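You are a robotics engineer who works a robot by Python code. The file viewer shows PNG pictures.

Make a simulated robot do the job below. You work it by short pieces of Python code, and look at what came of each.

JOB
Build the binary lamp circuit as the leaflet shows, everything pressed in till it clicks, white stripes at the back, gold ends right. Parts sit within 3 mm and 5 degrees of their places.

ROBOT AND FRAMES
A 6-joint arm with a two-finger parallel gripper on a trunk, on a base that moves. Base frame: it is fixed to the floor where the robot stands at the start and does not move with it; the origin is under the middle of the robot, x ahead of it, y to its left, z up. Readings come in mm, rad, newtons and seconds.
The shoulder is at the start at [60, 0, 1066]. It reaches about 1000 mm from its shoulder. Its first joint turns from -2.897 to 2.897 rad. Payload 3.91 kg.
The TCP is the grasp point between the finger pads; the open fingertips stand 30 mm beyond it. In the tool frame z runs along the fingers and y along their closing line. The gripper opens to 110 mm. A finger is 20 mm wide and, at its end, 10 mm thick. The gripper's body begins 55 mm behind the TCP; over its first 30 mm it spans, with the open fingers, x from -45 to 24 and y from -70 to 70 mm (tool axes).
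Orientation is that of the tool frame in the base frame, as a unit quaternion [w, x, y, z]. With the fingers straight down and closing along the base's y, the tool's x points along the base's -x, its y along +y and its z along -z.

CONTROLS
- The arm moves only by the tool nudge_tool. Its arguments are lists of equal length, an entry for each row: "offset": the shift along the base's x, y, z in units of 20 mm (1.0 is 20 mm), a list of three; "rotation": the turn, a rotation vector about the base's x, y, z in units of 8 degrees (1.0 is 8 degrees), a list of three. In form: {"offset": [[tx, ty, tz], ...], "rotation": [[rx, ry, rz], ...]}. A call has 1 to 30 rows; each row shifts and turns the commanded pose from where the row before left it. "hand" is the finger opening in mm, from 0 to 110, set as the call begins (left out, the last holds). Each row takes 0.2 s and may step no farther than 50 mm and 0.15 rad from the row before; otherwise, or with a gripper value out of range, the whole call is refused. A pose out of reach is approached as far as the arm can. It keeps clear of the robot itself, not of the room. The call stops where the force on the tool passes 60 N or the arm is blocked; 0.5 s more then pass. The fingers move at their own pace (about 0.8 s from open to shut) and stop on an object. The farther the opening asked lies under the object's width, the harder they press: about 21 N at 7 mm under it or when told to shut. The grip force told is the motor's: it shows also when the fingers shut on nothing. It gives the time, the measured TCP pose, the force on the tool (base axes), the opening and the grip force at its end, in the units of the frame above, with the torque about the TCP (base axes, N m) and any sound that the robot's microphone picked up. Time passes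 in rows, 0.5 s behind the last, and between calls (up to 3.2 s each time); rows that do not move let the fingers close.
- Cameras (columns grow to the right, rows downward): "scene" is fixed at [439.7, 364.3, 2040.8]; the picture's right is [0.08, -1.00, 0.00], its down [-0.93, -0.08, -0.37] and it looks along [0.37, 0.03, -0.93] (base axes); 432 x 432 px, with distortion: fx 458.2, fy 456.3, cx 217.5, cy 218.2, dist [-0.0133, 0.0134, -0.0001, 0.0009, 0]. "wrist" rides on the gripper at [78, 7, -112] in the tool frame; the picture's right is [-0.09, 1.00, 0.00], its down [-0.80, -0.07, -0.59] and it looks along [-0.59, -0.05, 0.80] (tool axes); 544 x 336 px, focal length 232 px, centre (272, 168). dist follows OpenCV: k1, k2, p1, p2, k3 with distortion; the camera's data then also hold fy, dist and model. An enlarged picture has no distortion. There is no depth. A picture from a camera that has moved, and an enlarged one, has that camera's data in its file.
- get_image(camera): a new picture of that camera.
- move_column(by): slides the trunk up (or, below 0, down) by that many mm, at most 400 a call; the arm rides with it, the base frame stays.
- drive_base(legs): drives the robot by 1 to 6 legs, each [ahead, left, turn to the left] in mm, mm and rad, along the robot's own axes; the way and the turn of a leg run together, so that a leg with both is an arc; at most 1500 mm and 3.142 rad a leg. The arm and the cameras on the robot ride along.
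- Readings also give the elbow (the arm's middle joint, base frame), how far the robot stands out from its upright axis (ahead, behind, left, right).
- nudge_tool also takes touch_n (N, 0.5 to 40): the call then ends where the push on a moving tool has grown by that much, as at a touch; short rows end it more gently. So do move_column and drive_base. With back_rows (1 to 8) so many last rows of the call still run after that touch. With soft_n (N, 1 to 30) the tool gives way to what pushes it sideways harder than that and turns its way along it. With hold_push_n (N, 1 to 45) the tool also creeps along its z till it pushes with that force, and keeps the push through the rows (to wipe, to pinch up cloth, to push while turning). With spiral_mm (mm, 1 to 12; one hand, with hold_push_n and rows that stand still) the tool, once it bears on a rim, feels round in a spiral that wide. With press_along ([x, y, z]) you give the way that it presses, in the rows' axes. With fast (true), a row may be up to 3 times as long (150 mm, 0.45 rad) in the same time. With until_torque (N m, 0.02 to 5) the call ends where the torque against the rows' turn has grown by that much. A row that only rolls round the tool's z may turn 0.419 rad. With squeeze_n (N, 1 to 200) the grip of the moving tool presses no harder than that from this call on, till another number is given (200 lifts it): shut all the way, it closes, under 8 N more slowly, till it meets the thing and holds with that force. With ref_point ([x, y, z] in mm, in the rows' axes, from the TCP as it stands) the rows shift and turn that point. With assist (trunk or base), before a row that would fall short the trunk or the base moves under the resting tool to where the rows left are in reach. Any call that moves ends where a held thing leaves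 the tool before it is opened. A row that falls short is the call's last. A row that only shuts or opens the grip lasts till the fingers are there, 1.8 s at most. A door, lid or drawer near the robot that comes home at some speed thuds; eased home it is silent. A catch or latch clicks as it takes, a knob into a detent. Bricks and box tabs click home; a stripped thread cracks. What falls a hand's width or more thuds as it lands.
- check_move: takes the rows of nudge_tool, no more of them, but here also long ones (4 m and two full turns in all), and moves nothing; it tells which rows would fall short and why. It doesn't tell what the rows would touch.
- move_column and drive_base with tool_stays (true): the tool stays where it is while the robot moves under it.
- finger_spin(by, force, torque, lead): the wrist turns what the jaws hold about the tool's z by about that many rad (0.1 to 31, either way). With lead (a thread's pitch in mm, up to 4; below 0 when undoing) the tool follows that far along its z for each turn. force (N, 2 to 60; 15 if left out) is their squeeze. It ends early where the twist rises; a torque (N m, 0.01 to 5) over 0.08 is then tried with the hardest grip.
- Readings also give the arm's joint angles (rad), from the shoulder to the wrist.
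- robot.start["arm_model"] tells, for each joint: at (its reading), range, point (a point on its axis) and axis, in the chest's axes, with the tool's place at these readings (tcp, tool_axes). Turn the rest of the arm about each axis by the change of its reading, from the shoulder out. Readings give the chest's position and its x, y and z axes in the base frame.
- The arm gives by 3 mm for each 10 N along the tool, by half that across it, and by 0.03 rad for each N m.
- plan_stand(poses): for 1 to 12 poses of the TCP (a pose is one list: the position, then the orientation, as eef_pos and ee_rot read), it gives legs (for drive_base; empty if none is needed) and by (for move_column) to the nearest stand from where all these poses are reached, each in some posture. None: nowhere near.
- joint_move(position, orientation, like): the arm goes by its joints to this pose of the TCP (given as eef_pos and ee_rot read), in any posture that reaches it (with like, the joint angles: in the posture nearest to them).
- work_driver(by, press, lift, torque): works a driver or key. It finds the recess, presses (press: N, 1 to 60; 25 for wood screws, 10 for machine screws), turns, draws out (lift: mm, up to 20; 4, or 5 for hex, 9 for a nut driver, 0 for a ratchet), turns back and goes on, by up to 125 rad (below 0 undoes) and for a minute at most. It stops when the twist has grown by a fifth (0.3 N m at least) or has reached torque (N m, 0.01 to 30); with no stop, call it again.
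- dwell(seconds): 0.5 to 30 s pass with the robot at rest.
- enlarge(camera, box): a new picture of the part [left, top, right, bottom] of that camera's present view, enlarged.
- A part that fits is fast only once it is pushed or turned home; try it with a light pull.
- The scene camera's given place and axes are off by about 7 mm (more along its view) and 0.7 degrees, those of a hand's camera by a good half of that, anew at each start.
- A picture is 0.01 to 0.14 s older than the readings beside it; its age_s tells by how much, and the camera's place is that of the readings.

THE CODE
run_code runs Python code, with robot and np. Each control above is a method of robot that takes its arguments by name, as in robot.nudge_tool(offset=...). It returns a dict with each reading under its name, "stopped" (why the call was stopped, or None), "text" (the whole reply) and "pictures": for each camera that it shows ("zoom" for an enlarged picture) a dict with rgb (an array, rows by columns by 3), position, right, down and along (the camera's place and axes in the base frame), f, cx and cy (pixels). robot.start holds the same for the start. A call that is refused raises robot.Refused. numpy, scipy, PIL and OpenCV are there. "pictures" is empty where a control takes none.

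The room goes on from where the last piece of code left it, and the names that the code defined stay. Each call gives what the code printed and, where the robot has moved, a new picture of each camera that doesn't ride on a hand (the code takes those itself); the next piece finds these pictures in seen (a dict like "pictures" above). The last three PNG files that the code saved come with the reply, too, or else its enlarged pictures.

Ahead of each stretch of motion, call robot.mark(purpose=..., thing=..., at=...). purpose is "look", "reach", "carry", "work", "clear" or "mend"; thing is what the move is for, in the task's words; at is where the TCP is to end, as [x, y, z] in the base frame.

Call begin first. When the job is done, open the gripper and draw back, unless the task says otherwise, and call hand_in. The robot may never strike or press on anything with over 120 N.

Request:
begin()

```text
The code runs in /workdir/runs/start0.
clock: 0.0
eef_pos: [436.9, -243.7, 1030.9]
ee_rot: [0.0, 0.0, 1.0, 0.001]
contact_force: [0.2, -0.1, 0.0]
ft_torque: [-0.02, -0.01, 0.0]
finger_gap: 110.2
finger_force: 0.0
joint angles: [0.429, 0.499, 0.0, 1.618, 0.0, 1.025, -0.429]
elbow: [205.6, -68.7, 1464.9]
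trunk travel left (down, up): [-481.0, 59.0]
robot x, y, heading: [1.8, 0.6, 0.0]
stands out: [519.0, 280.0, 280.0, 314.0]
chest position: [0.7, -0.1, 1065.4]
chest axes: [[1.0, 0.0, -0.0008], [0.0, 1.0, 0.0007], [0.0008, -0.0007, 1.0]]
at 0 s; pictures: scene
```

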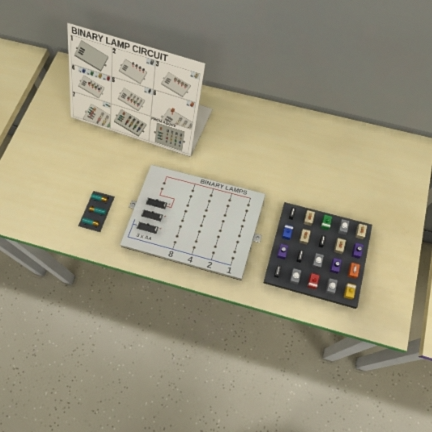

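```python
from PIL import Image
import cv2
print(robot.start.keys())
print(robot.start['arm_model'])
def sv(p,name,scale=1):
    im=Image.fromarray(p['rgb'])
    if scale!=1: im=im.resize((int(im.width*scale),int(im.height*scale)),Image.LANCZOS)
    im.save(name)
r=robot.enlarge(camera='scene',box=[60,15,215,170]); zl=r['pictures']['zoom']; sv(zl,'a.png')
print({k:v for k,v in zl.items() if k!='rgb'}, zl['rgb'].shape)
r=robot.enlarge(camera='scene',box=[115,150,270,305]); zb=r['pictures']['zoom']; sv(zb,'b.png')
r=robot.enlarge(camera='scene',box=[255,190,380,315]); zt=r['pictures']['zoom']; sv(zt,'c.png')
```

```text
dict_keys(['stopped', 'text', 'clock', 'eef_pos', 'ee_rot', 'contact_force', 'ft_torque', 'finger_gap', 'finger_force', 'joint angles', 'elbow', 'trunk travel left (down, up)', 'robot x, y, heading', 'stands out', 'chest position', 'chest axes', 'pictures', 'arm_model'])
{'at': [0.429, 0.49847, 0.0, 1.61827, 0.0, 1.02503, -0.429], 'range': [[-2.86234, 2.86234], [-1.46608, 2.05949], [0.0, 0.0], [0.03491, 2.6529], [-2.86234, 2.86234], [-2.00713, 2.00713], [-3.00197, 3.00197]], 'point': [[59.3, 0.6, -179.8], [59.2, 0.7, 0.2], [115.2, -24.9, 113.5], [205.8, -66.2, 401.9], [271.9, -96.5, 299.4], [435.2, -242.8, 172.6], [435.2, -242.8, 102.6]], 'axis': [[0.0008, -0.0007, -1.0], [0.4159, 0.9094, -0.0003], [0.0, 0.0, 0.0], [0.4159, 0.9094, -0.0003], [0.7777, -0.3558, -0.5183], [0.4159, 0.9094, -0.0003], [0.0008, -0.0007, -1.0]], 'slides': [False, False, False, False, False, False, False], 'tcp': [435.3, -242.9, -32.4], 'tool_axes': [[-1.0, -0.0001, -0.0008], [-0.0001, 1.0, -0.0007], [0.0008, -0.0007, -1.0]]}
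{'position': array([ 439.7,  364.3, 2040.8]), 'right': array([ 0.0829, -0.9966,  0.    ]), 'down': array([-0.9262, -0.077 , -0.3691]), 'along': array([ 0.3678,  0.0306, -0.9294]), 'f': 1266.2, 'cx': 437.9, 'cy': 565.7, 'age_s': 0.101} (432, 432, 3)
at 0 s; pictures: a.png, b.png, c.png
```

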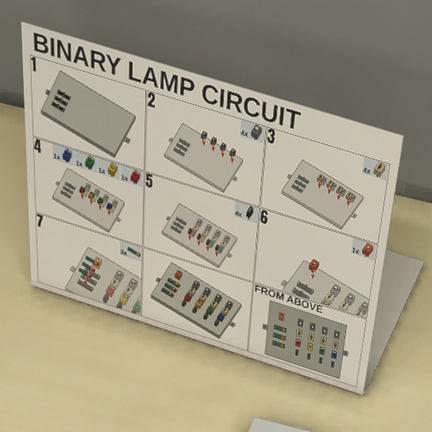

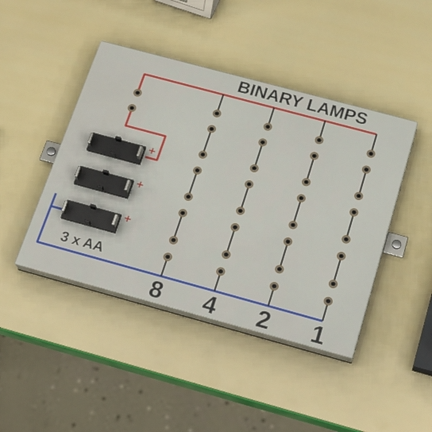

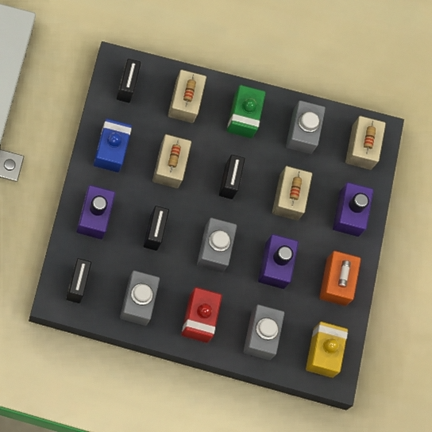

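```python
def Z(box,name=None,cam='scene',scale=2):
    r=robot.enlarge(camera=cam,box=[int(b) for b in box]); p=r['pictures']['zoom']
    if name: sv(p,name,scale)
    return p
Z([66,30,138,102],'a.png');Z([135,45,207,117],'b.png');Z([66,70,138,142],'c.png')
```

```text
at 0 s; pictures: a.png, b.png, c.png
```

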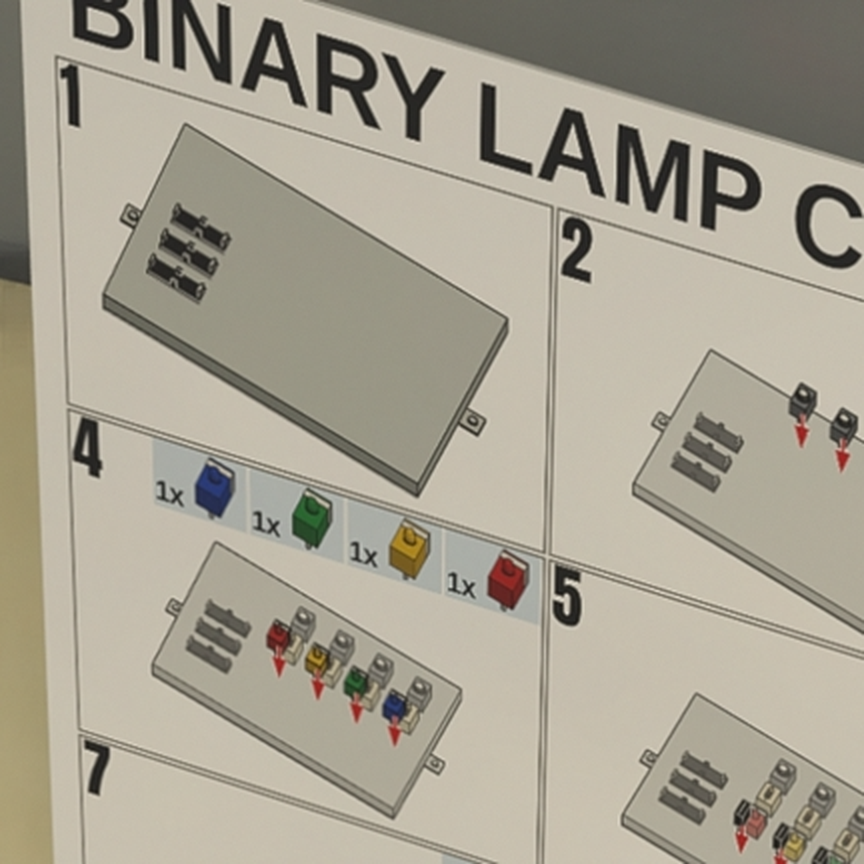

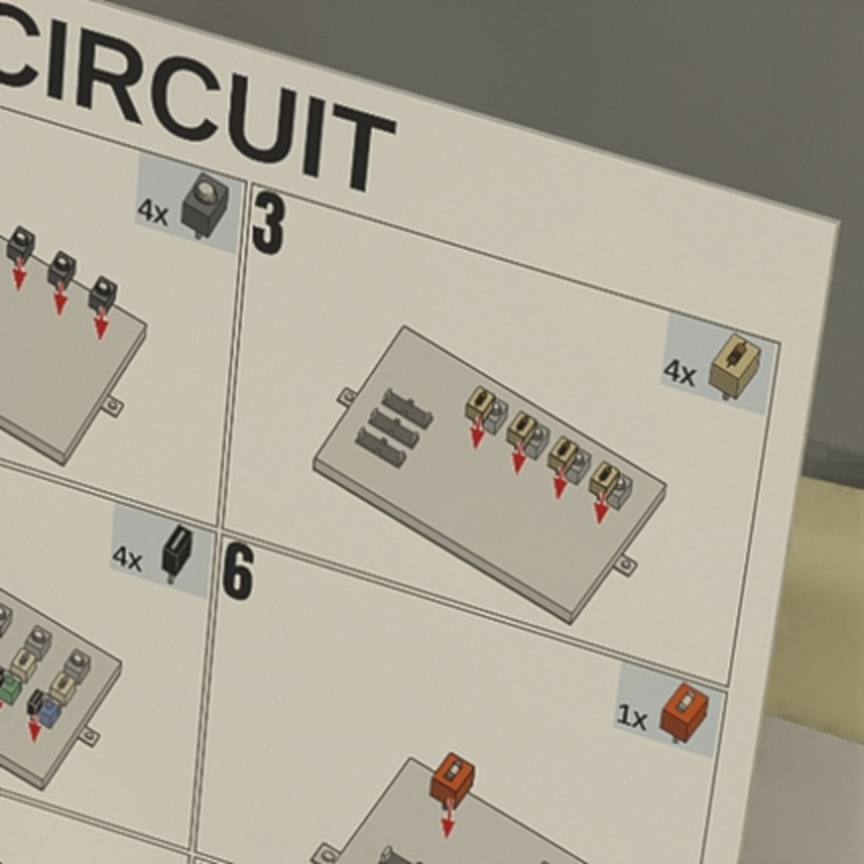

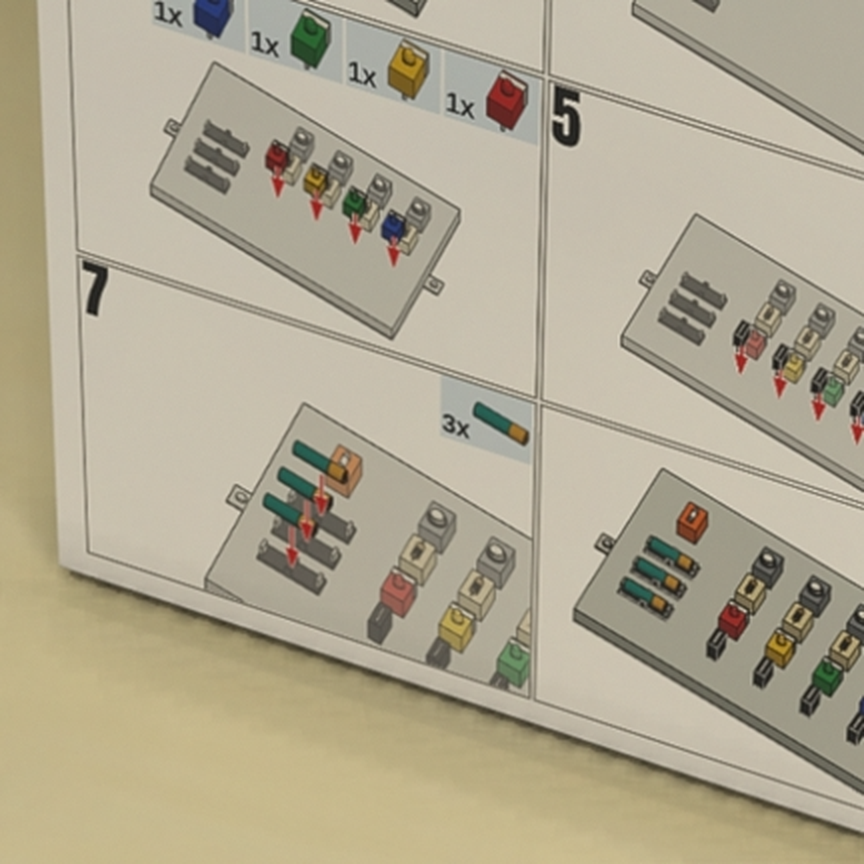

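```python
Z([105,75,165,135],'a.png');Z([145,108,195,158],'b.png');Z([105,100,155,150],'c.png')
```

```text
at 0 s; pictures: a.png, b.png, c.png
```

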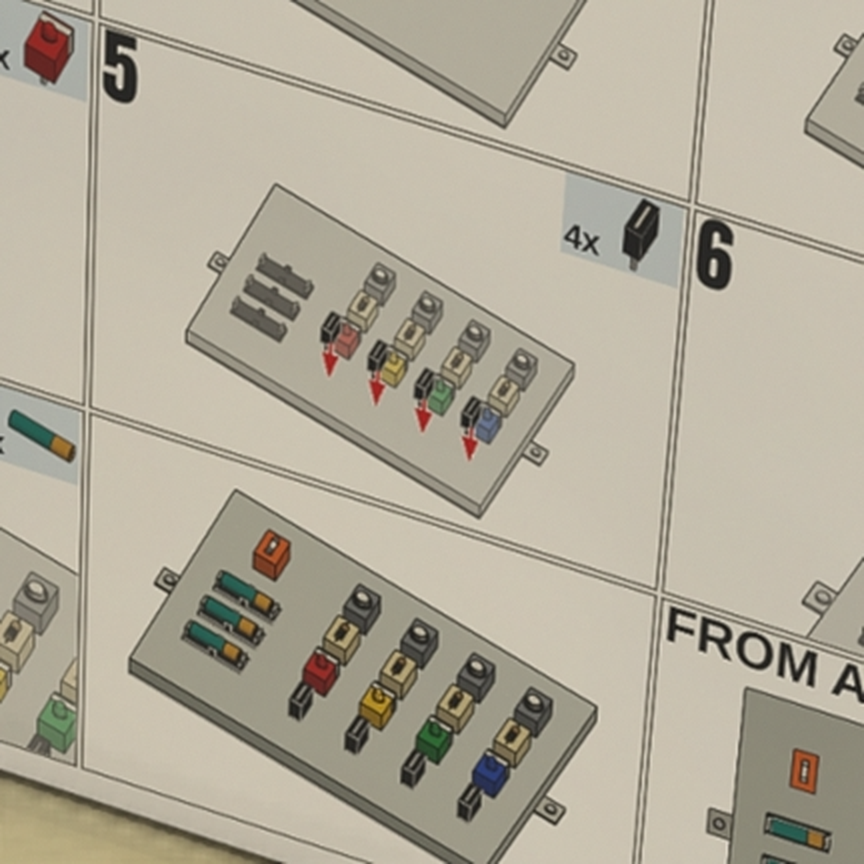

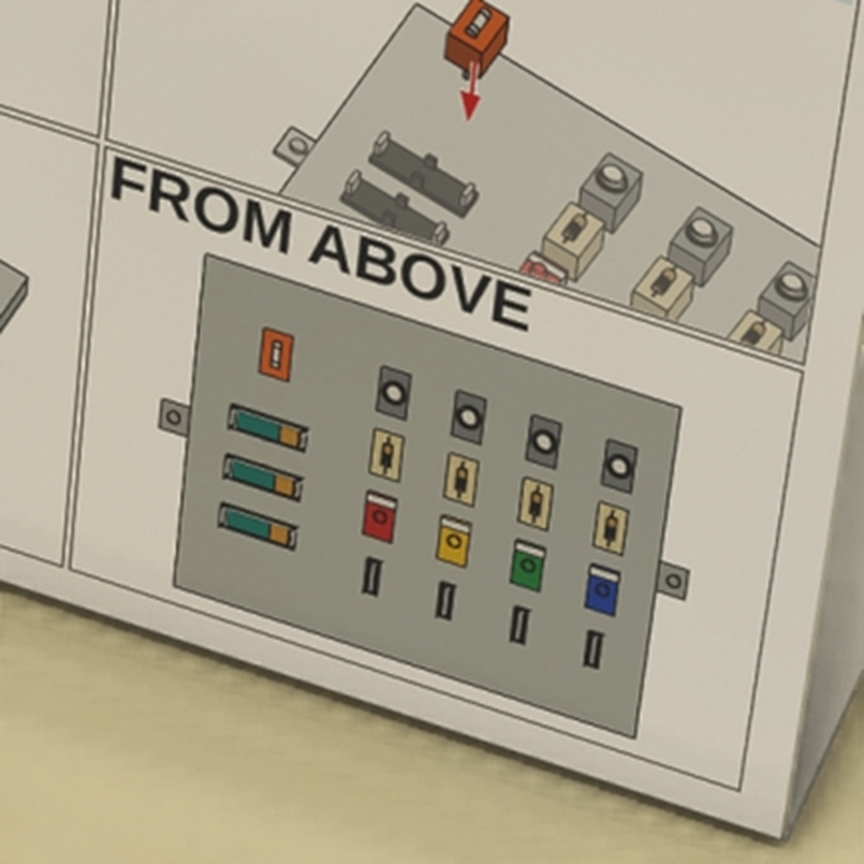

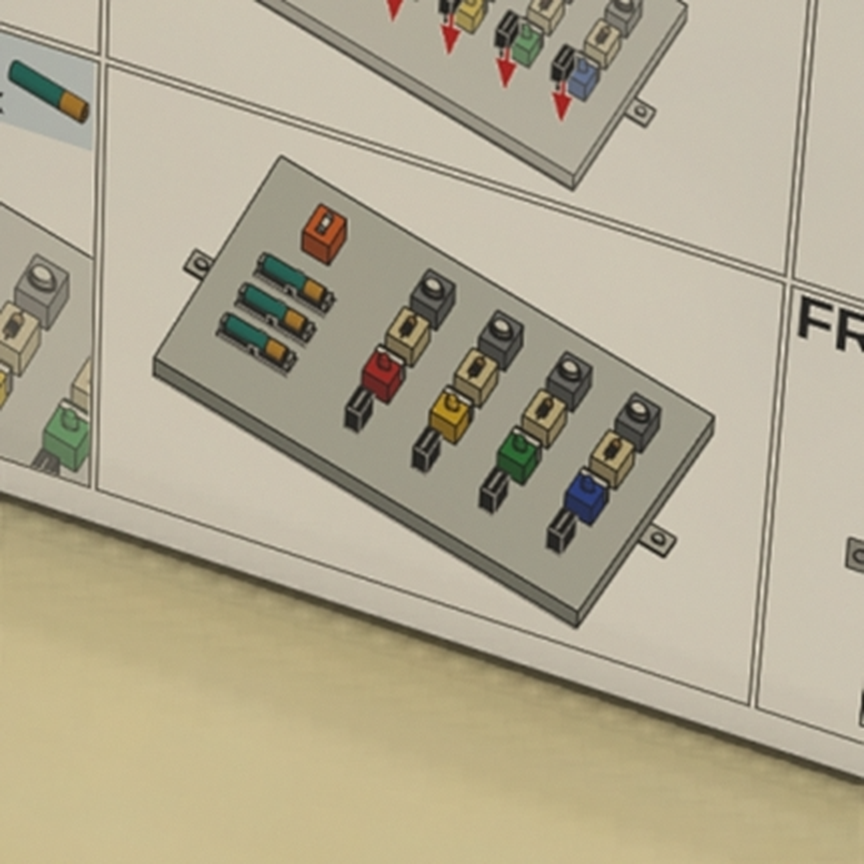

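```python
Z([65,180,125,240],'a.png');Z([125,180,185,240],'b.png');Z([262,195,334,267],'c.png')
```

```text
at 0 s; pictures: a.png, b.png, c.png
```

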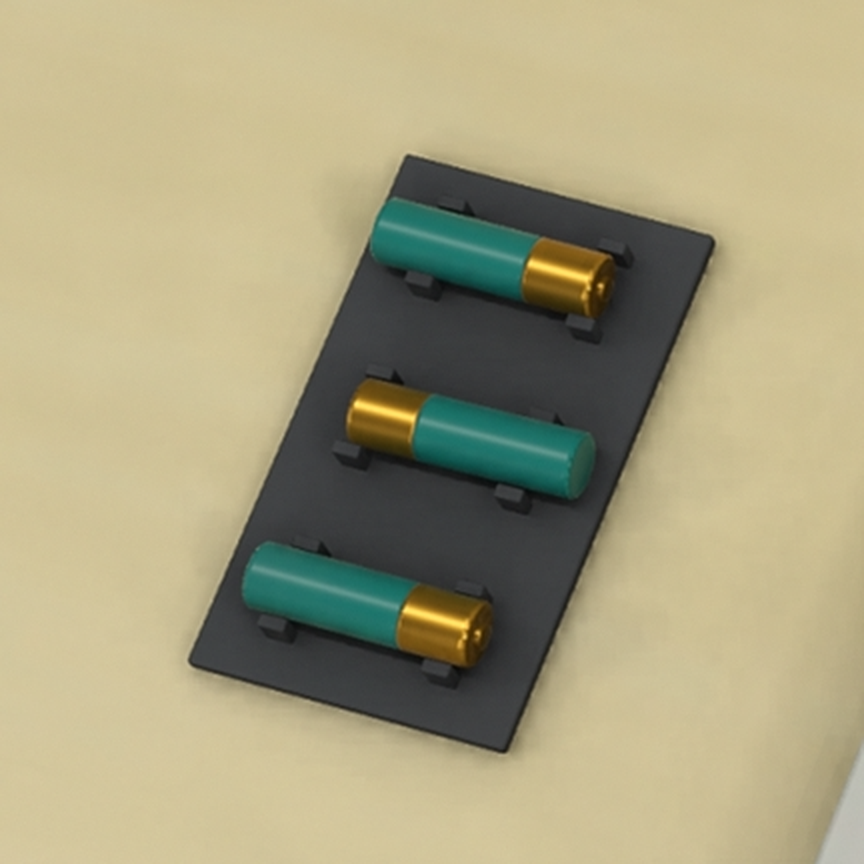

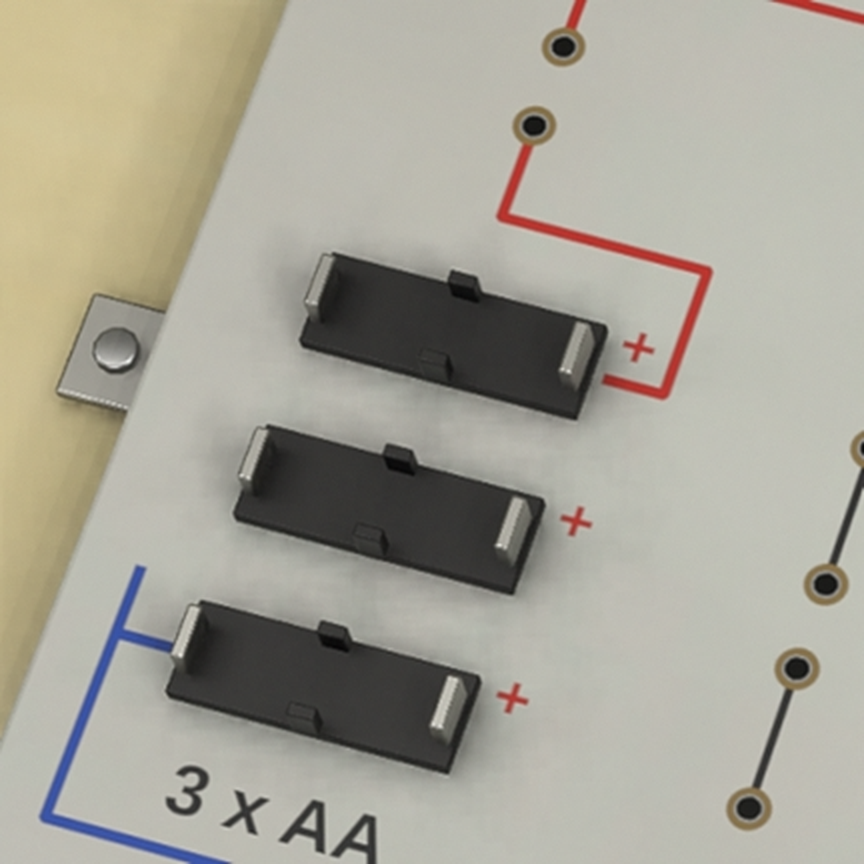

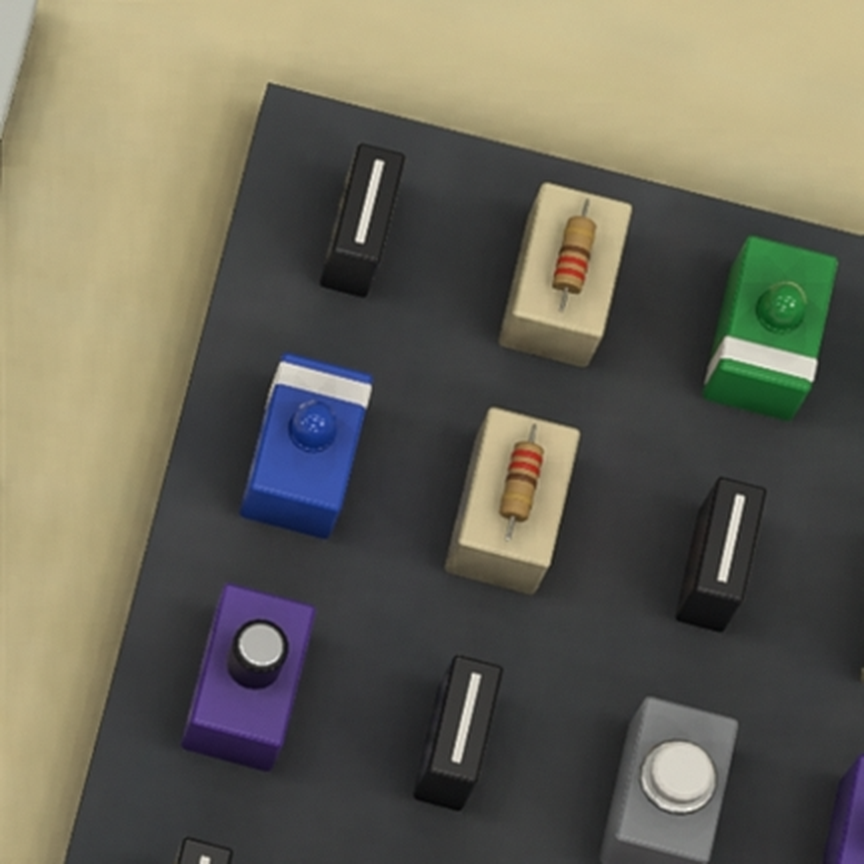

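```python
Z([305,205,377,277],'a.png');Z([290,245,362,317],'b.png')
r=robot.get_image(camera='wrist'); w0=r['pictures']['wrist']; sv(w0,'c.png',2); print({k:v for k,v in w0.items() if k!='rgb'})
print({k:v for k,v in robot.start['pictures']['scene'].items() if k!='rgb'})
```

```text
{'position': array([ 358.9, -237.5, 1143. ]), 'right': array([8.690e-02, 9.962e-01, 4.000e-04]), 'down': array([ 0.8013, -0.0702,  0.5942]), 'along': array([ 0.5919, -0.0514, -0.8043]), 'f': 231.7, 'cx': 272.0, 'cy': 168.0, 'age_s': 0.109}
{'position': array([ 439.7,  364.3, 2040.8]), 'right': array([ 0.0829, -0.9966,  0.    ]), 'down': array([-0.9262, -0.077 , -0.3691]), 'along': array([ 0.3678,  0.0306, -0.9294]), 'f': 458.2, 'cx': 217.5, 'cy': 218.2, 'fy': 456.3, 'dist': array([-0.0133,  0.0134, -0.0001,  0.0009,  0.    ]), 'model': 'radial', 'age_s': 0.101}
at 0 s; pictures: a.png, b.png, c.png
```

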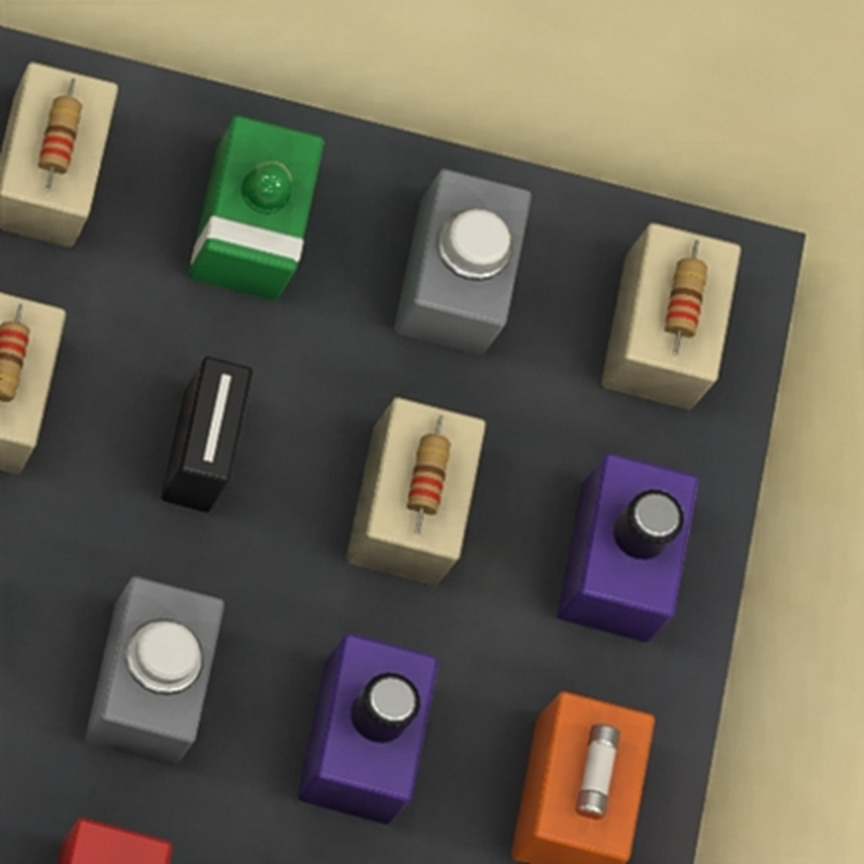

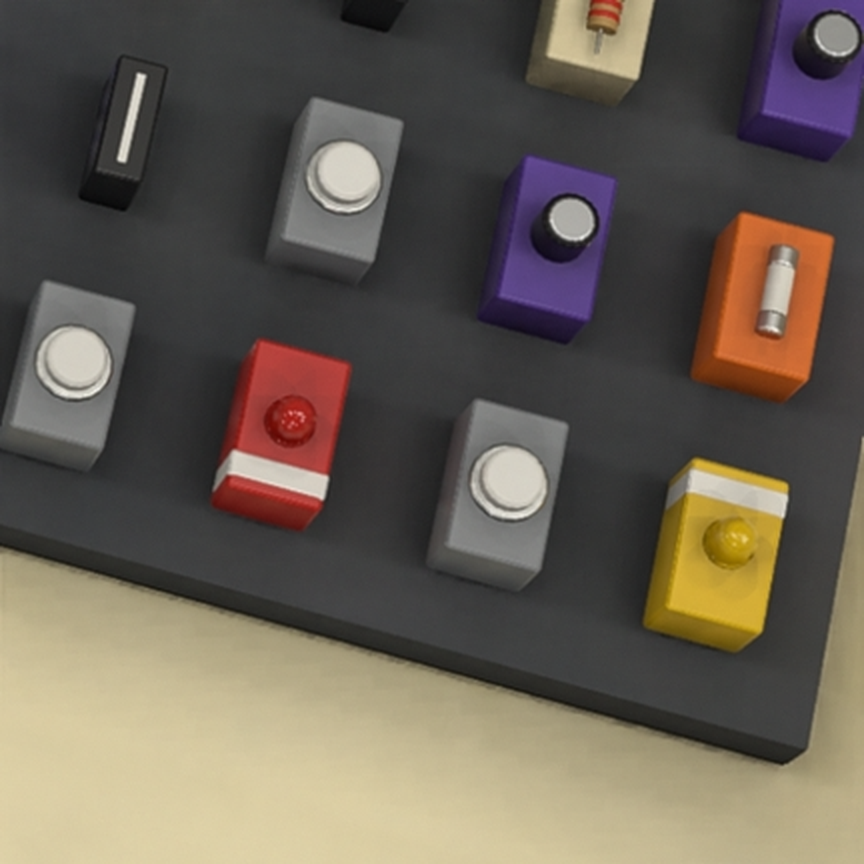

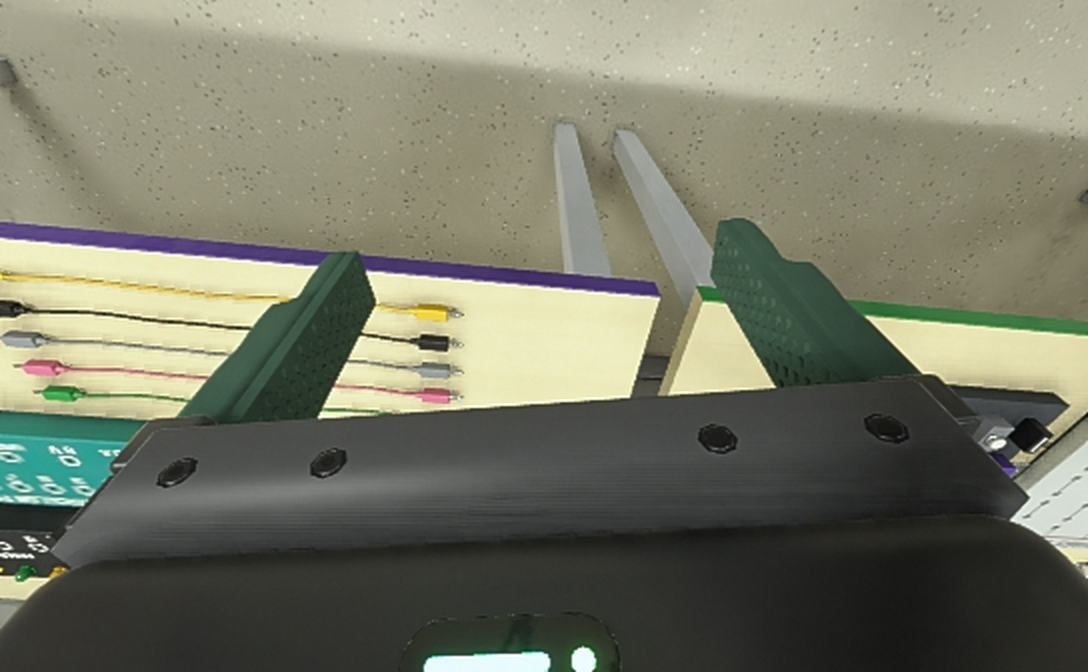

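```python
def ray(p,u,v):
    if 'dist' in p and p['dist'] is not None:
        K=np.array([[p['f'],0,p['cx']],[0,p.get('fy',p['f']),p['cy']],[0,0,1]])
        x,y=cv2.undistortPoints(np.array([[[u,v]]],float),K,np.array(p['dist'],float))[0,0]
    else:
        x=(u-p['cx'])/p['f'];y=(v-p['cy'])/p['f']
    d=p['along']+x*p['right']+y*p['down']
    return np.array(p['position'],float),d/np.linalg.norm(d)
def onz(p,u,v,z):
    o,d=ray(p,u,v); return o+d*(z-o[2])/d[2]
def proj(p,X):
    X=np.asarray(X,float)-p['position']
    w=X@p['along']
    return np.stack([p['cx']+p['f']*(X@p['right'])/w,p['cy']+p['f']*(X@p['down'])/w],-1)
def tri(rays):
    A=np.zeros((3,3));b=np.zeros(3)
    for o,d in rays:
        M=np.eye(3)-np.outer(d,d);A+=M;b+=M@o
    X=np.linalg.solve(A,b)
    return X,[np.linalg.norm(np.cross(X-o,d)) for o,d in rays]
za=Z([300,110,400,210],'a.png','wrist');zb_=Z([454,170,544,260],'b.png','wrist');zc=Z([372,300,432,360],'c.png')
print(za['rgb'].shape,zb_['rgb'].shape)
```

```text
(336, 544, 3) (336, 544, 3)
at 0 s; pictures: a.png, b.png, c.png
```

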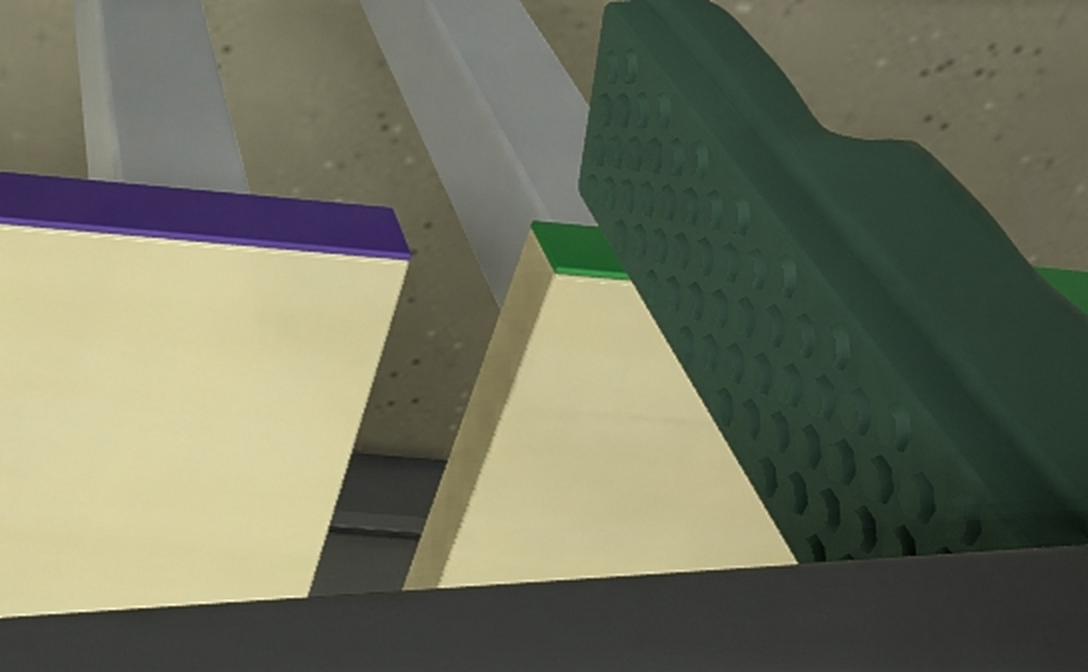

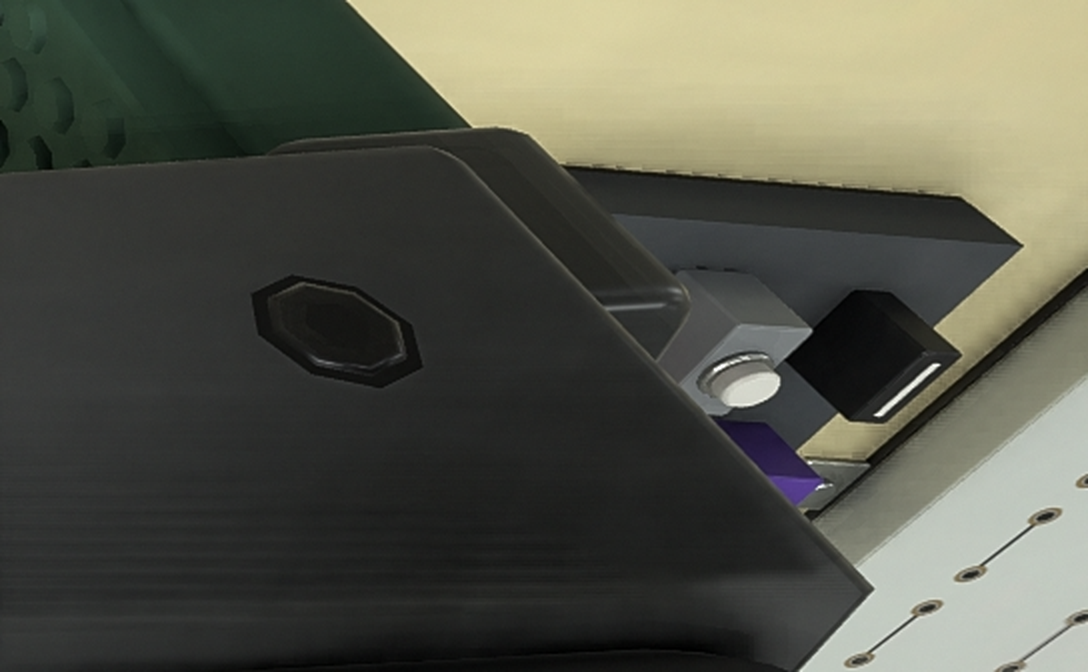

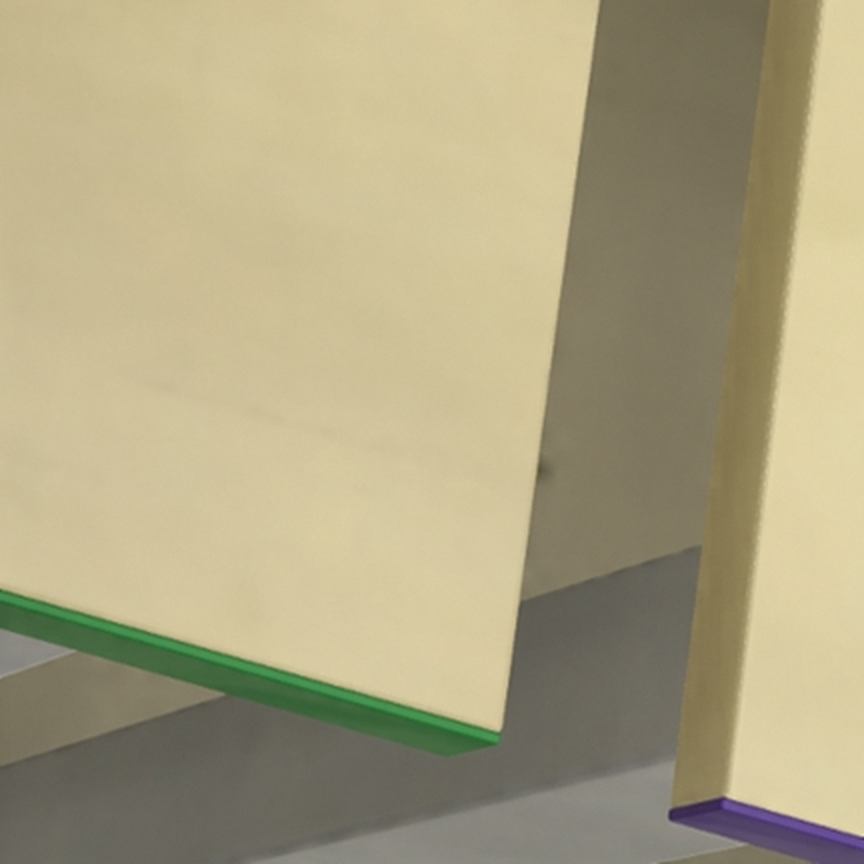

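```python
print(tri([ray(za,555/2,274/2),ray(zc,501/2,731/2)]))
print(tri([ray(za,409/2,261/2),ray(zc,725/2,796/2)]))
print(tri([ray(za,532/2,221/2),ray(zc,447/2,757/2)]))
zd=Z([255,245,327,317],'a.png')
ze=Z([160,170,232,242],'b.png')
zf=Z([190,215,262,287],'c.png')
```

```text
(array([ 594.79157634, -118.05829873,  794.4676033 ]), [np.float64(5.041553183849425), np.float64(5.041553183849378)])
(array([ 586.55679792, -157.29125945,  795.68286838]), [np.float64(5.1151074008057416), np.float64(5.11510740080573)])
(array([ 592.62851306, -117.61770508,  769.89617693]), [np.float64(4.648597111469848), np.float64(4.648597111469817)])
at 0 s; pictures: a.png, b.png, c.png
```

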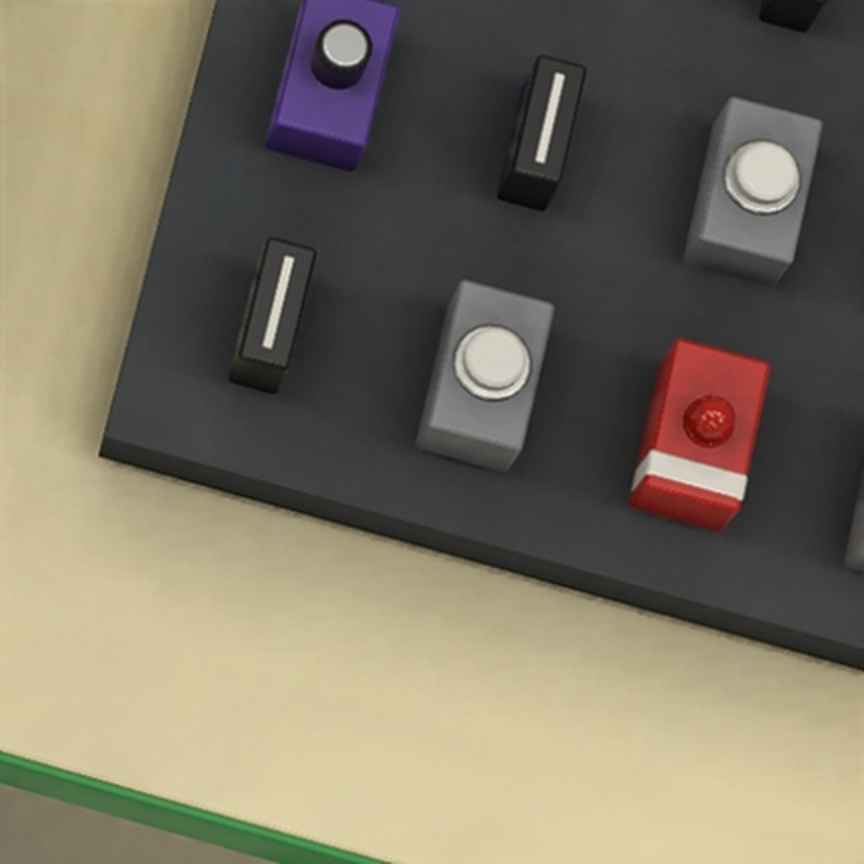

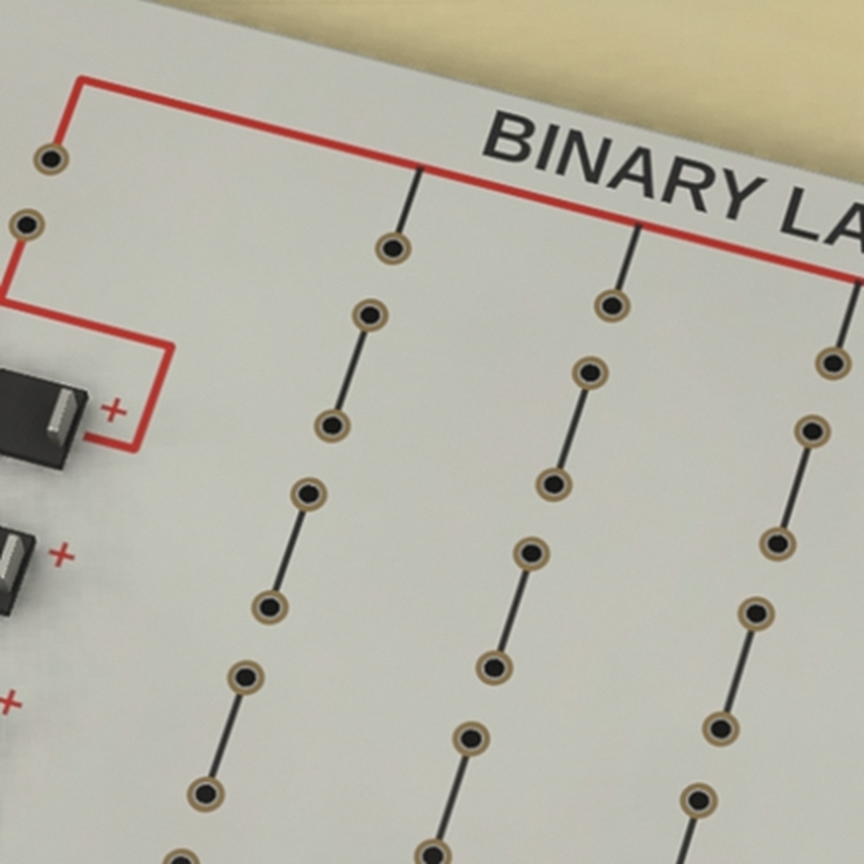

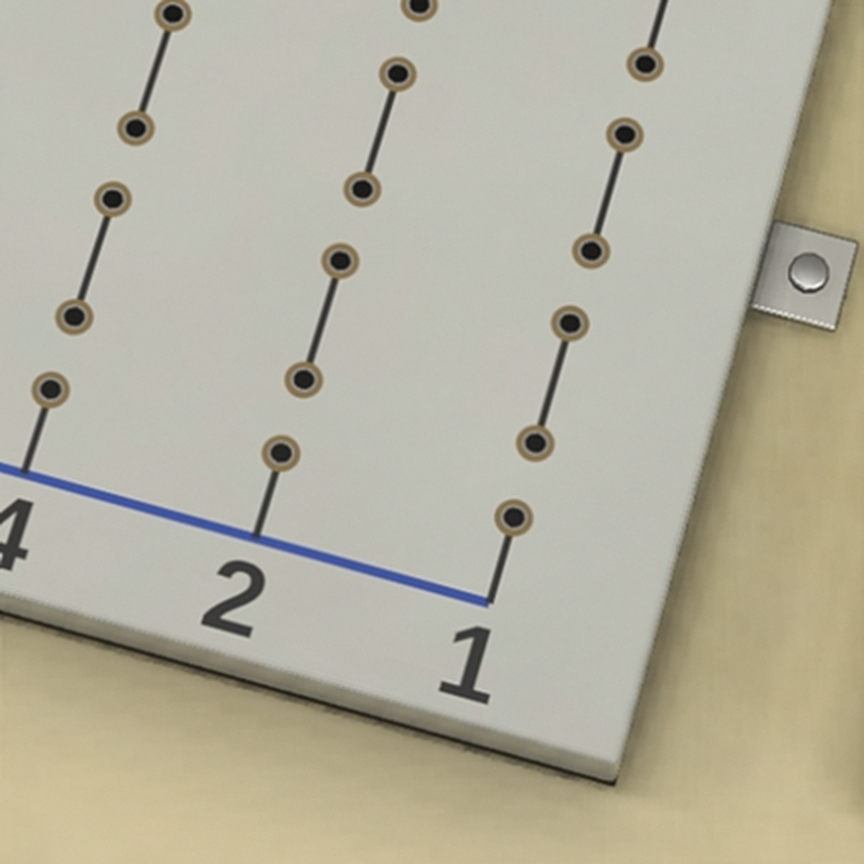

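```python
from scipy import ndimage as ndi
def holes(p,amin=20,amax=400,thr=70):
    g=p['rgb'].astype(float).mean(2)
    m=g<thr
    m=ndi.binary_opening(m,iterations=2)
    lab,n=ndi.label(m);out=[]
    for i,sl in enumerate(ndi.find_objects(lab)):
        mm=lab[sl]==i+1;a=mm.sum()
        if a<amin or a>amax: continue
        if sl[0].start<4 or sl[1].start<4 or sl[0].stop>g.shape[0]-4 or sl[1].stop>g.shape[1]-4: continue
        big=ndi.binary_dilation(lab==i+1,iterations=1)
        w=np.clip(110-g,0,80)*big
        yy,xx=np.nonzero(w);ww=w[yy,xx]
        out.append(((xx*ww).sum()/ww.sum(),(yy*ww).sum()/ww.sum(),a))
    return out
zs=[ze,zf,Z([150,205,222,277]),Z([195,175,267,247])]
pts=[]
for p in zs:
    for u,v,a in holes(p,30,120):
        pts.append((onz(p,u+.5,v+.5,820),p,u,v))
P=np.array([q[0] for q in pts])
cl=[]
for q in P:
    for c in cl:
        if np.linalg.norm(c[0]-q)<4: c.append(q);break
    else: cl.append([q])
H=np.array([np.mean(c,0) for c in cl])
for c in sorted(cl,key=lambda c:(c[0][1]+0.0*c[0][0])): print(np.round(np.mean(c,0),1),len(c),np.round(np.std(c,0),2))
```

```text
[970.9 318.8 820. ] 1 [0. 0. 0.]
[952.5 322.5 820. ] 1 [0. 0. 0.]
[922.5 328.6 820. ] 2 [0.02 0.   0.  ]
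[904.1 332.4 820. ] 2 [0.02 0.01 0.  ]
[874.  338.5 820. ] 2 [0.04 0.01 0.  ]
[855.6 342.2 820. ] 2 [0.03 0.02 0.  ]
[825.6 348.3 820. ] 1 [0. 0. 0.]
[807.2 352.1 820. ] 1 [0. 0. 0.]
[981.8 373.9 820. ] 2 [0.02 0.03 0.  ]
[963.5 377.7 820. ] 2 [0.02 0.04 0.  ]
[933.4 383.8 820. ] 2 [0.02 0.04 0.  ]
[915.1 387.5 820. ] 3 [0.05 0.03 0.  ]
[885.  393.7 820. ] 4 [0.03 0.1  0.  ]
[866.6 397.4 820. ] 4 [0.05 0.09 0.  ]
[836.7 403.6 820. ] 2 [0.04 0.08 0.  ]
[818.3 407.3 820. ] 2 [0.04 0.06 0.  ]
[789.5 416.7 820. ] 2 [0.03 0.12 0.  ]
[992.7 429.1 820. ] 2 [0.02 0.04 0.  ]
[974.4 432.8 820. ] 2 [0.01 0.05 0.  ]
[944.4 439.  820. ] 3 [0.02 0.07 0.  ]
[926.  442.7 820. ] 3 [0.02 0.08 0.  ]
[896.  448.8 820. ] 4 [0.05 0.07 0.  ]
[877.6 452.5 820. ] 4 [0.04 0.05 0.  ]
[847.7 458.7 820. ] 2 [0.04 0.03 0.  ]
[829.3 462.4 820. ] 2 [0.04 0.03 0.  ]
[1003.7  484.1  820. ] 1 [0. 0. 0.]
[985.3 487.9 820. ] 1 [0. 0. 0.]
[955.3 494.  820. ] 1 [0. 0. 0.]
[937.  497.7 820. ] 2 [0.05 0.08 0.  ]
[907.  503.8 820. ] 2 [0.05 0.05 0.  ]
[888.7 507.6 820. ] 2 [0.04 0.06 0.  ]
[858.6 513.7 820. ] 2 [0.08 0.05 0.  ]
[840.4 517.4 820. ] 1 [0. 0. 0.]
[809.5 520.7 820. ] 1 [0. 0. 0.]
[800.4 521.9 820. ] 1 [0. 0. 0.]
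[810.8 527.3 820. ] 1 [0. 0. 0.]
[801.5 529.3 820. ] 1 [0. 0. 0.]
[957.3 555.6 820. ] 1 [0. 0. 0.]
[918.5 563.5 820. ] 2 [0.11 0.02 0.  ]
[1020.9  571.   820. ] 1 [0. 0. 0.]
[879.1 571.5 820. ] 1 [0. 0. 0.]
[872.4 572.3 820. ] 1 [0. 0. 0.]
[1002.6  574.7  820. ] 1 [0. 0. 0.]
at 0 s; pictures: 023_zoom.png, 024_zoom.png
```

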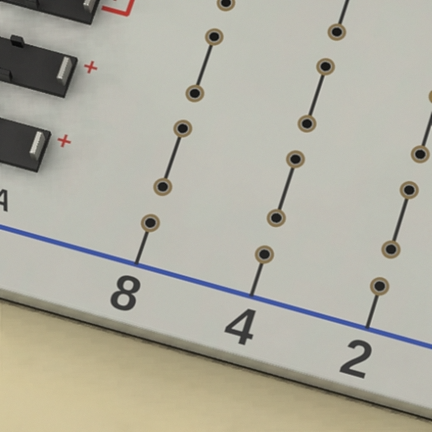

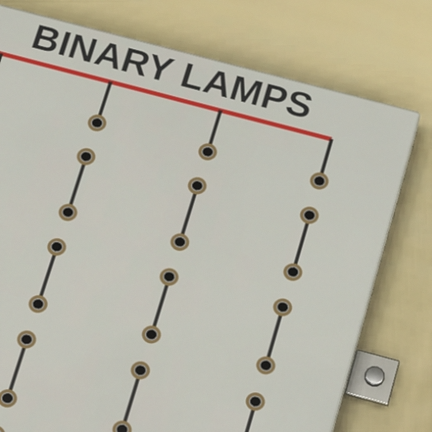

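```python
from scipy.optimize import least_squares
from scipy.spatial.transform import Rotation as Rot
sc=robot.start['pictures']['scene']
def camR(p): return np.stack([p['right'],p['down'],p['along']],1)  # cam->world
th0=np.arctan2(318.8-352.1,970.9-807.2)
o0=np.array([(807.2+825.6)/2,(352.1+348.3)/2])
obs=[]
for X,p,u,v in pts:
    d=X[:2]-o0; a=d@[np.cos(th0),np.sin(th0)]*1.0133; b=d@[-np.sin(th0),np.cos(th0)]*1.0133
    j=round(b/57); i=round(a/50); s=np.sign(a-50*i)
    if 0<=j<=3 and 0<=i<=3 and abs(b-57*j)<2 and abs(a-50*i-9.5*s)<2:
        obs.append((i,j,s,(u+.5-p['cx'])/p['f'],(v+.5-p['cy'])/p['f'],p['f']))
obs=np.array(obs);print(len(obs))
R0=camR(sc);U,_,Vt=np.linalg.svd(R0);R0=U@Vt
def res(x,free=False):
    Rc=Rot.from_rotvec(x[:3]).as_matrix()@Rot.from_rotvec([0,0,-th0]).as_matrix()@R0
    a,b,c=(x[6],x[7],9.5) if free else (50,57,9.5)
    X=np.stack([obs[:,0]*a+obs[:,2]*c,obs[:,1]*b,0*obs[:,0]],1)
    Y=(X-x[3:6])@Rc
    return np.concatenate([(Y[:,0]/Y[:,2]-obs[:,3])*obs[:,5],(Y[:,1]/Y[:,2]-obs[:,4])*obs[:,5]])
s=least_squares(res,[0,0,0,-380,-60,1237]);print(s.x,np.std(s.fun),np.degrees(s.x[:3]))
s2=least_squares(lambda x:res(x,True),[0,0,0,-380,-60,1237,50,57]);print(s2.x,np.std(s2.fun))
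RcB=Rot.from_rotvec(s.x[:3]).as_matrix()@Rot.from_rotvec([0,0,-th0]).as_matrix()@R0; CB=s.x[3:6]
def sB(p,u,v,z,sc=2):
    d=RcB@np.array([(u/sc-p['cx'])/p['f'],(v/sc-p['cy'])/p['f'],1]); return CB+d*(z-CB[2])/d[2]
print(np.degrees(th0))
print('fuse',sB(ze,51.5,159.5,0),sB(ze,27.5,225,0))
print('board corner top',sB(zf,617,764,0))
for z in (-15,-20,-25): print('bottom',sB(zf,615,785,z), 'tablecorner',sB(zc,501,731,z),sB(zd,0,752,z))
```

```text
67
[ 1.22405192e-02 -5.65545004e-04  4.67325629e-04 -3.77017076e+02
 -7.73265508e+01  1.23406701e+03] 0.10993016229758754 [ 0.70133009 -0.03240334  0.02677579]
[ 1.33903578e-02  2.58618591e-03  8.63973888e-04 -3.74154742e+02
 -7.91344612e+01  1.23866152e+03  5.00795725e+01  5.71661604e+01] 0.10691630107000462
-11.498271995985736
fuse [1.59494961e+02 2.60965899e+02 2.27373675e-13] [140.58607244 260.87913614   0.        ]
board corner top [-59.96937638 -38.7437332    0.        ]
bottom [-61.08077435 -39.1373751  -15.        ] tablecorner [-123.79088662 -505.37084716  -15.        ] [-124.48139009  -94.31258916  -15.        ]
bottom [-59.81608518 -38.98450429 -20.        ] tablecorner [-122.77722527 -507.08430326  -20.        ] [-123.47049282  -94.38058406  -20.        ]
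bottom [-58.55139602 -38.83163349 -25.        ] tablecorner [-121.76356393 -508.79775935  -25.        ] [-122.45959555  -94.44857897  -25.        ]
at 0 s; pictures: none, as the robot has not moved
```

```python
np.set_printoptions(precision=2,suppress=True,linewidth=160)
z1=Z([262,195,334,267]);z2=Z([305,205,377,277]);z3=Z([290,245,362,317]);z4=Z([65,180,125,240]);z5=Z([125,180,185,240])
def vert(p,bot,top,zb):
    X=sB(p,*bot,zb)
    r=least_squares(lambda z:(sB(p,*top,z[0])-X)[:2],[zb+10]); return X,r.x[0],r.fun
print('tray corner',vert(z3,(787,765),(808,746),-20))
print('tray corner',vert(zd,(100,457),(105,438),-20))
for zt_ in (-4,):
    print(sB(z1,268,83,zt_),sB(z2,805,234,zt_))
    print('grey',vert(z3,(523,590),(545,559),zt_),vert(z3,(428,567),(452,536),zt_))
    print('res',vert(z2,(691,408),(717,378),zt_),vert(z2,(603,386),(627,358),zt_))
    print('link',vert(zd,(276,392),(287,368),zt_),vert(zd,(229,381),(240,357),zt_))
for zt_ in (20,22,24):
    print([sB(z3,*c,zt_)[:2] for c in [(545,559),(452,536),(476,398),(570,421)]])
    print([sB(zd,*c,zt_)[:2] for c in [(287,368),(240,357),(269,237),(316,248)]])
print('holder');
for c in [(302,345),(577,420),(608,327),(335,253),(235,519),(514,595),(167,694),(448,773)]: print(sB(z5,*c,0))
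print('cells')
for c in [(380,230),(600,286),(358,412),(580,465),(255,577),(478,634)]: print(sB(z4,*c,-9))
for c in [(405,155),(715,238),(507,750),(189,661)]: print(sB(z4,*c,-18))
```

```text
tray corner (array([ -49.94, -358.88,  -20.  ]), np.float64(-0.6406544913072967), array([0.48, 0.56]))
tray corner (array([-50.38, -99.5 , -20.  ]), np.float64(-2.227617433324148), array([0.02, 0.3 ]))
[200.51 -98.86  -4.  ] [ 200.49 -358.83   -4.  ]
grey (array([ -31.35, -290.81,   -4.  ]), np.float64(22.84807188162043), array([0.77, 1.25])) (array([ -32.13, -269.03,   -4.  ]), np.float64(24.740359818402652), array([0.38, 0.69]))
res (array([ 148.77, -339.91,   -4.  ]), np.float64(17.451084719768833), array([-0.03, -0.05])) (array([ 148.5 , -318.84,   -4.  ]), np.float64(16.259137260201502), array([-0.12, -0.25]))
link (array([ -28.37, -134.55,   -4.  ]), np.float64(17.859890463591785), array([-0.01, -0.09])) (array([ -28.85, -123.5 ,   -4.  ]), np.float64(17.97666298370495), array([-0.03, -0.26]))
[array([ -29.77, -290.07]), array([ -30.39, -269.1 ]), array([   2.32, -268.14]), array([   2.96, -289.53])]
[array([ -29.  , -134.54]), array([ -29.46, -123.69]), array([  -0.13, -123.41]), array([   0.31, -134.36])]
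[array([ -30.34, -289.71]), array([ -30.96, -268.78]), array([   1.7 , -267.83]), array([   2.33, -289.18])]
[array([ -29.58, -134.44]), array([ -30.04, -123.61]), array([  -0.75, -123.34]), array([  -0.31, -134.26])]
[array([ -30.91, -289.36]), array([ -31.53, -268.46]), array([   1.07, -267.51]), array([   1.71, -288.83])]
[array([ -30.15, -134.35]), array([ -30.61, -123.53]), array([  -1.37, -123.26]), array([  -0.94, -134.17])]
holder
[ 80.2  290.98   0.  ]
[ 79.92 231.2    0.  ]
[101.37 231.74   0.  ]
[101.66 291.39   0.  ]
[ 40.   291.11   0.  ]
[ 39.95 231.1    0.  ]
[  0.38 291.36   0.  ]
[  0.04 231.38   0.  ]
cells
[ 63.28 460.16  -9.  ]
[ 63.99 411.09  -9.  ]
[ 23.5  448.85  -9.  ]
[ 25.1  400.22  -9.  ]
[-16.51 455.22  -9.  ]
[-15.54 406.52  -9.  ]
[ 84.18 465.57 -18.  ]
[ 84.21 395.36 -18.  ]
[-34.95 394.84 -18.  ]
[-34.88 464.97 -18.  ]
at 0 s; pictures: 027_zoom.png, 028_zoom.png, 029_zoom.png
```

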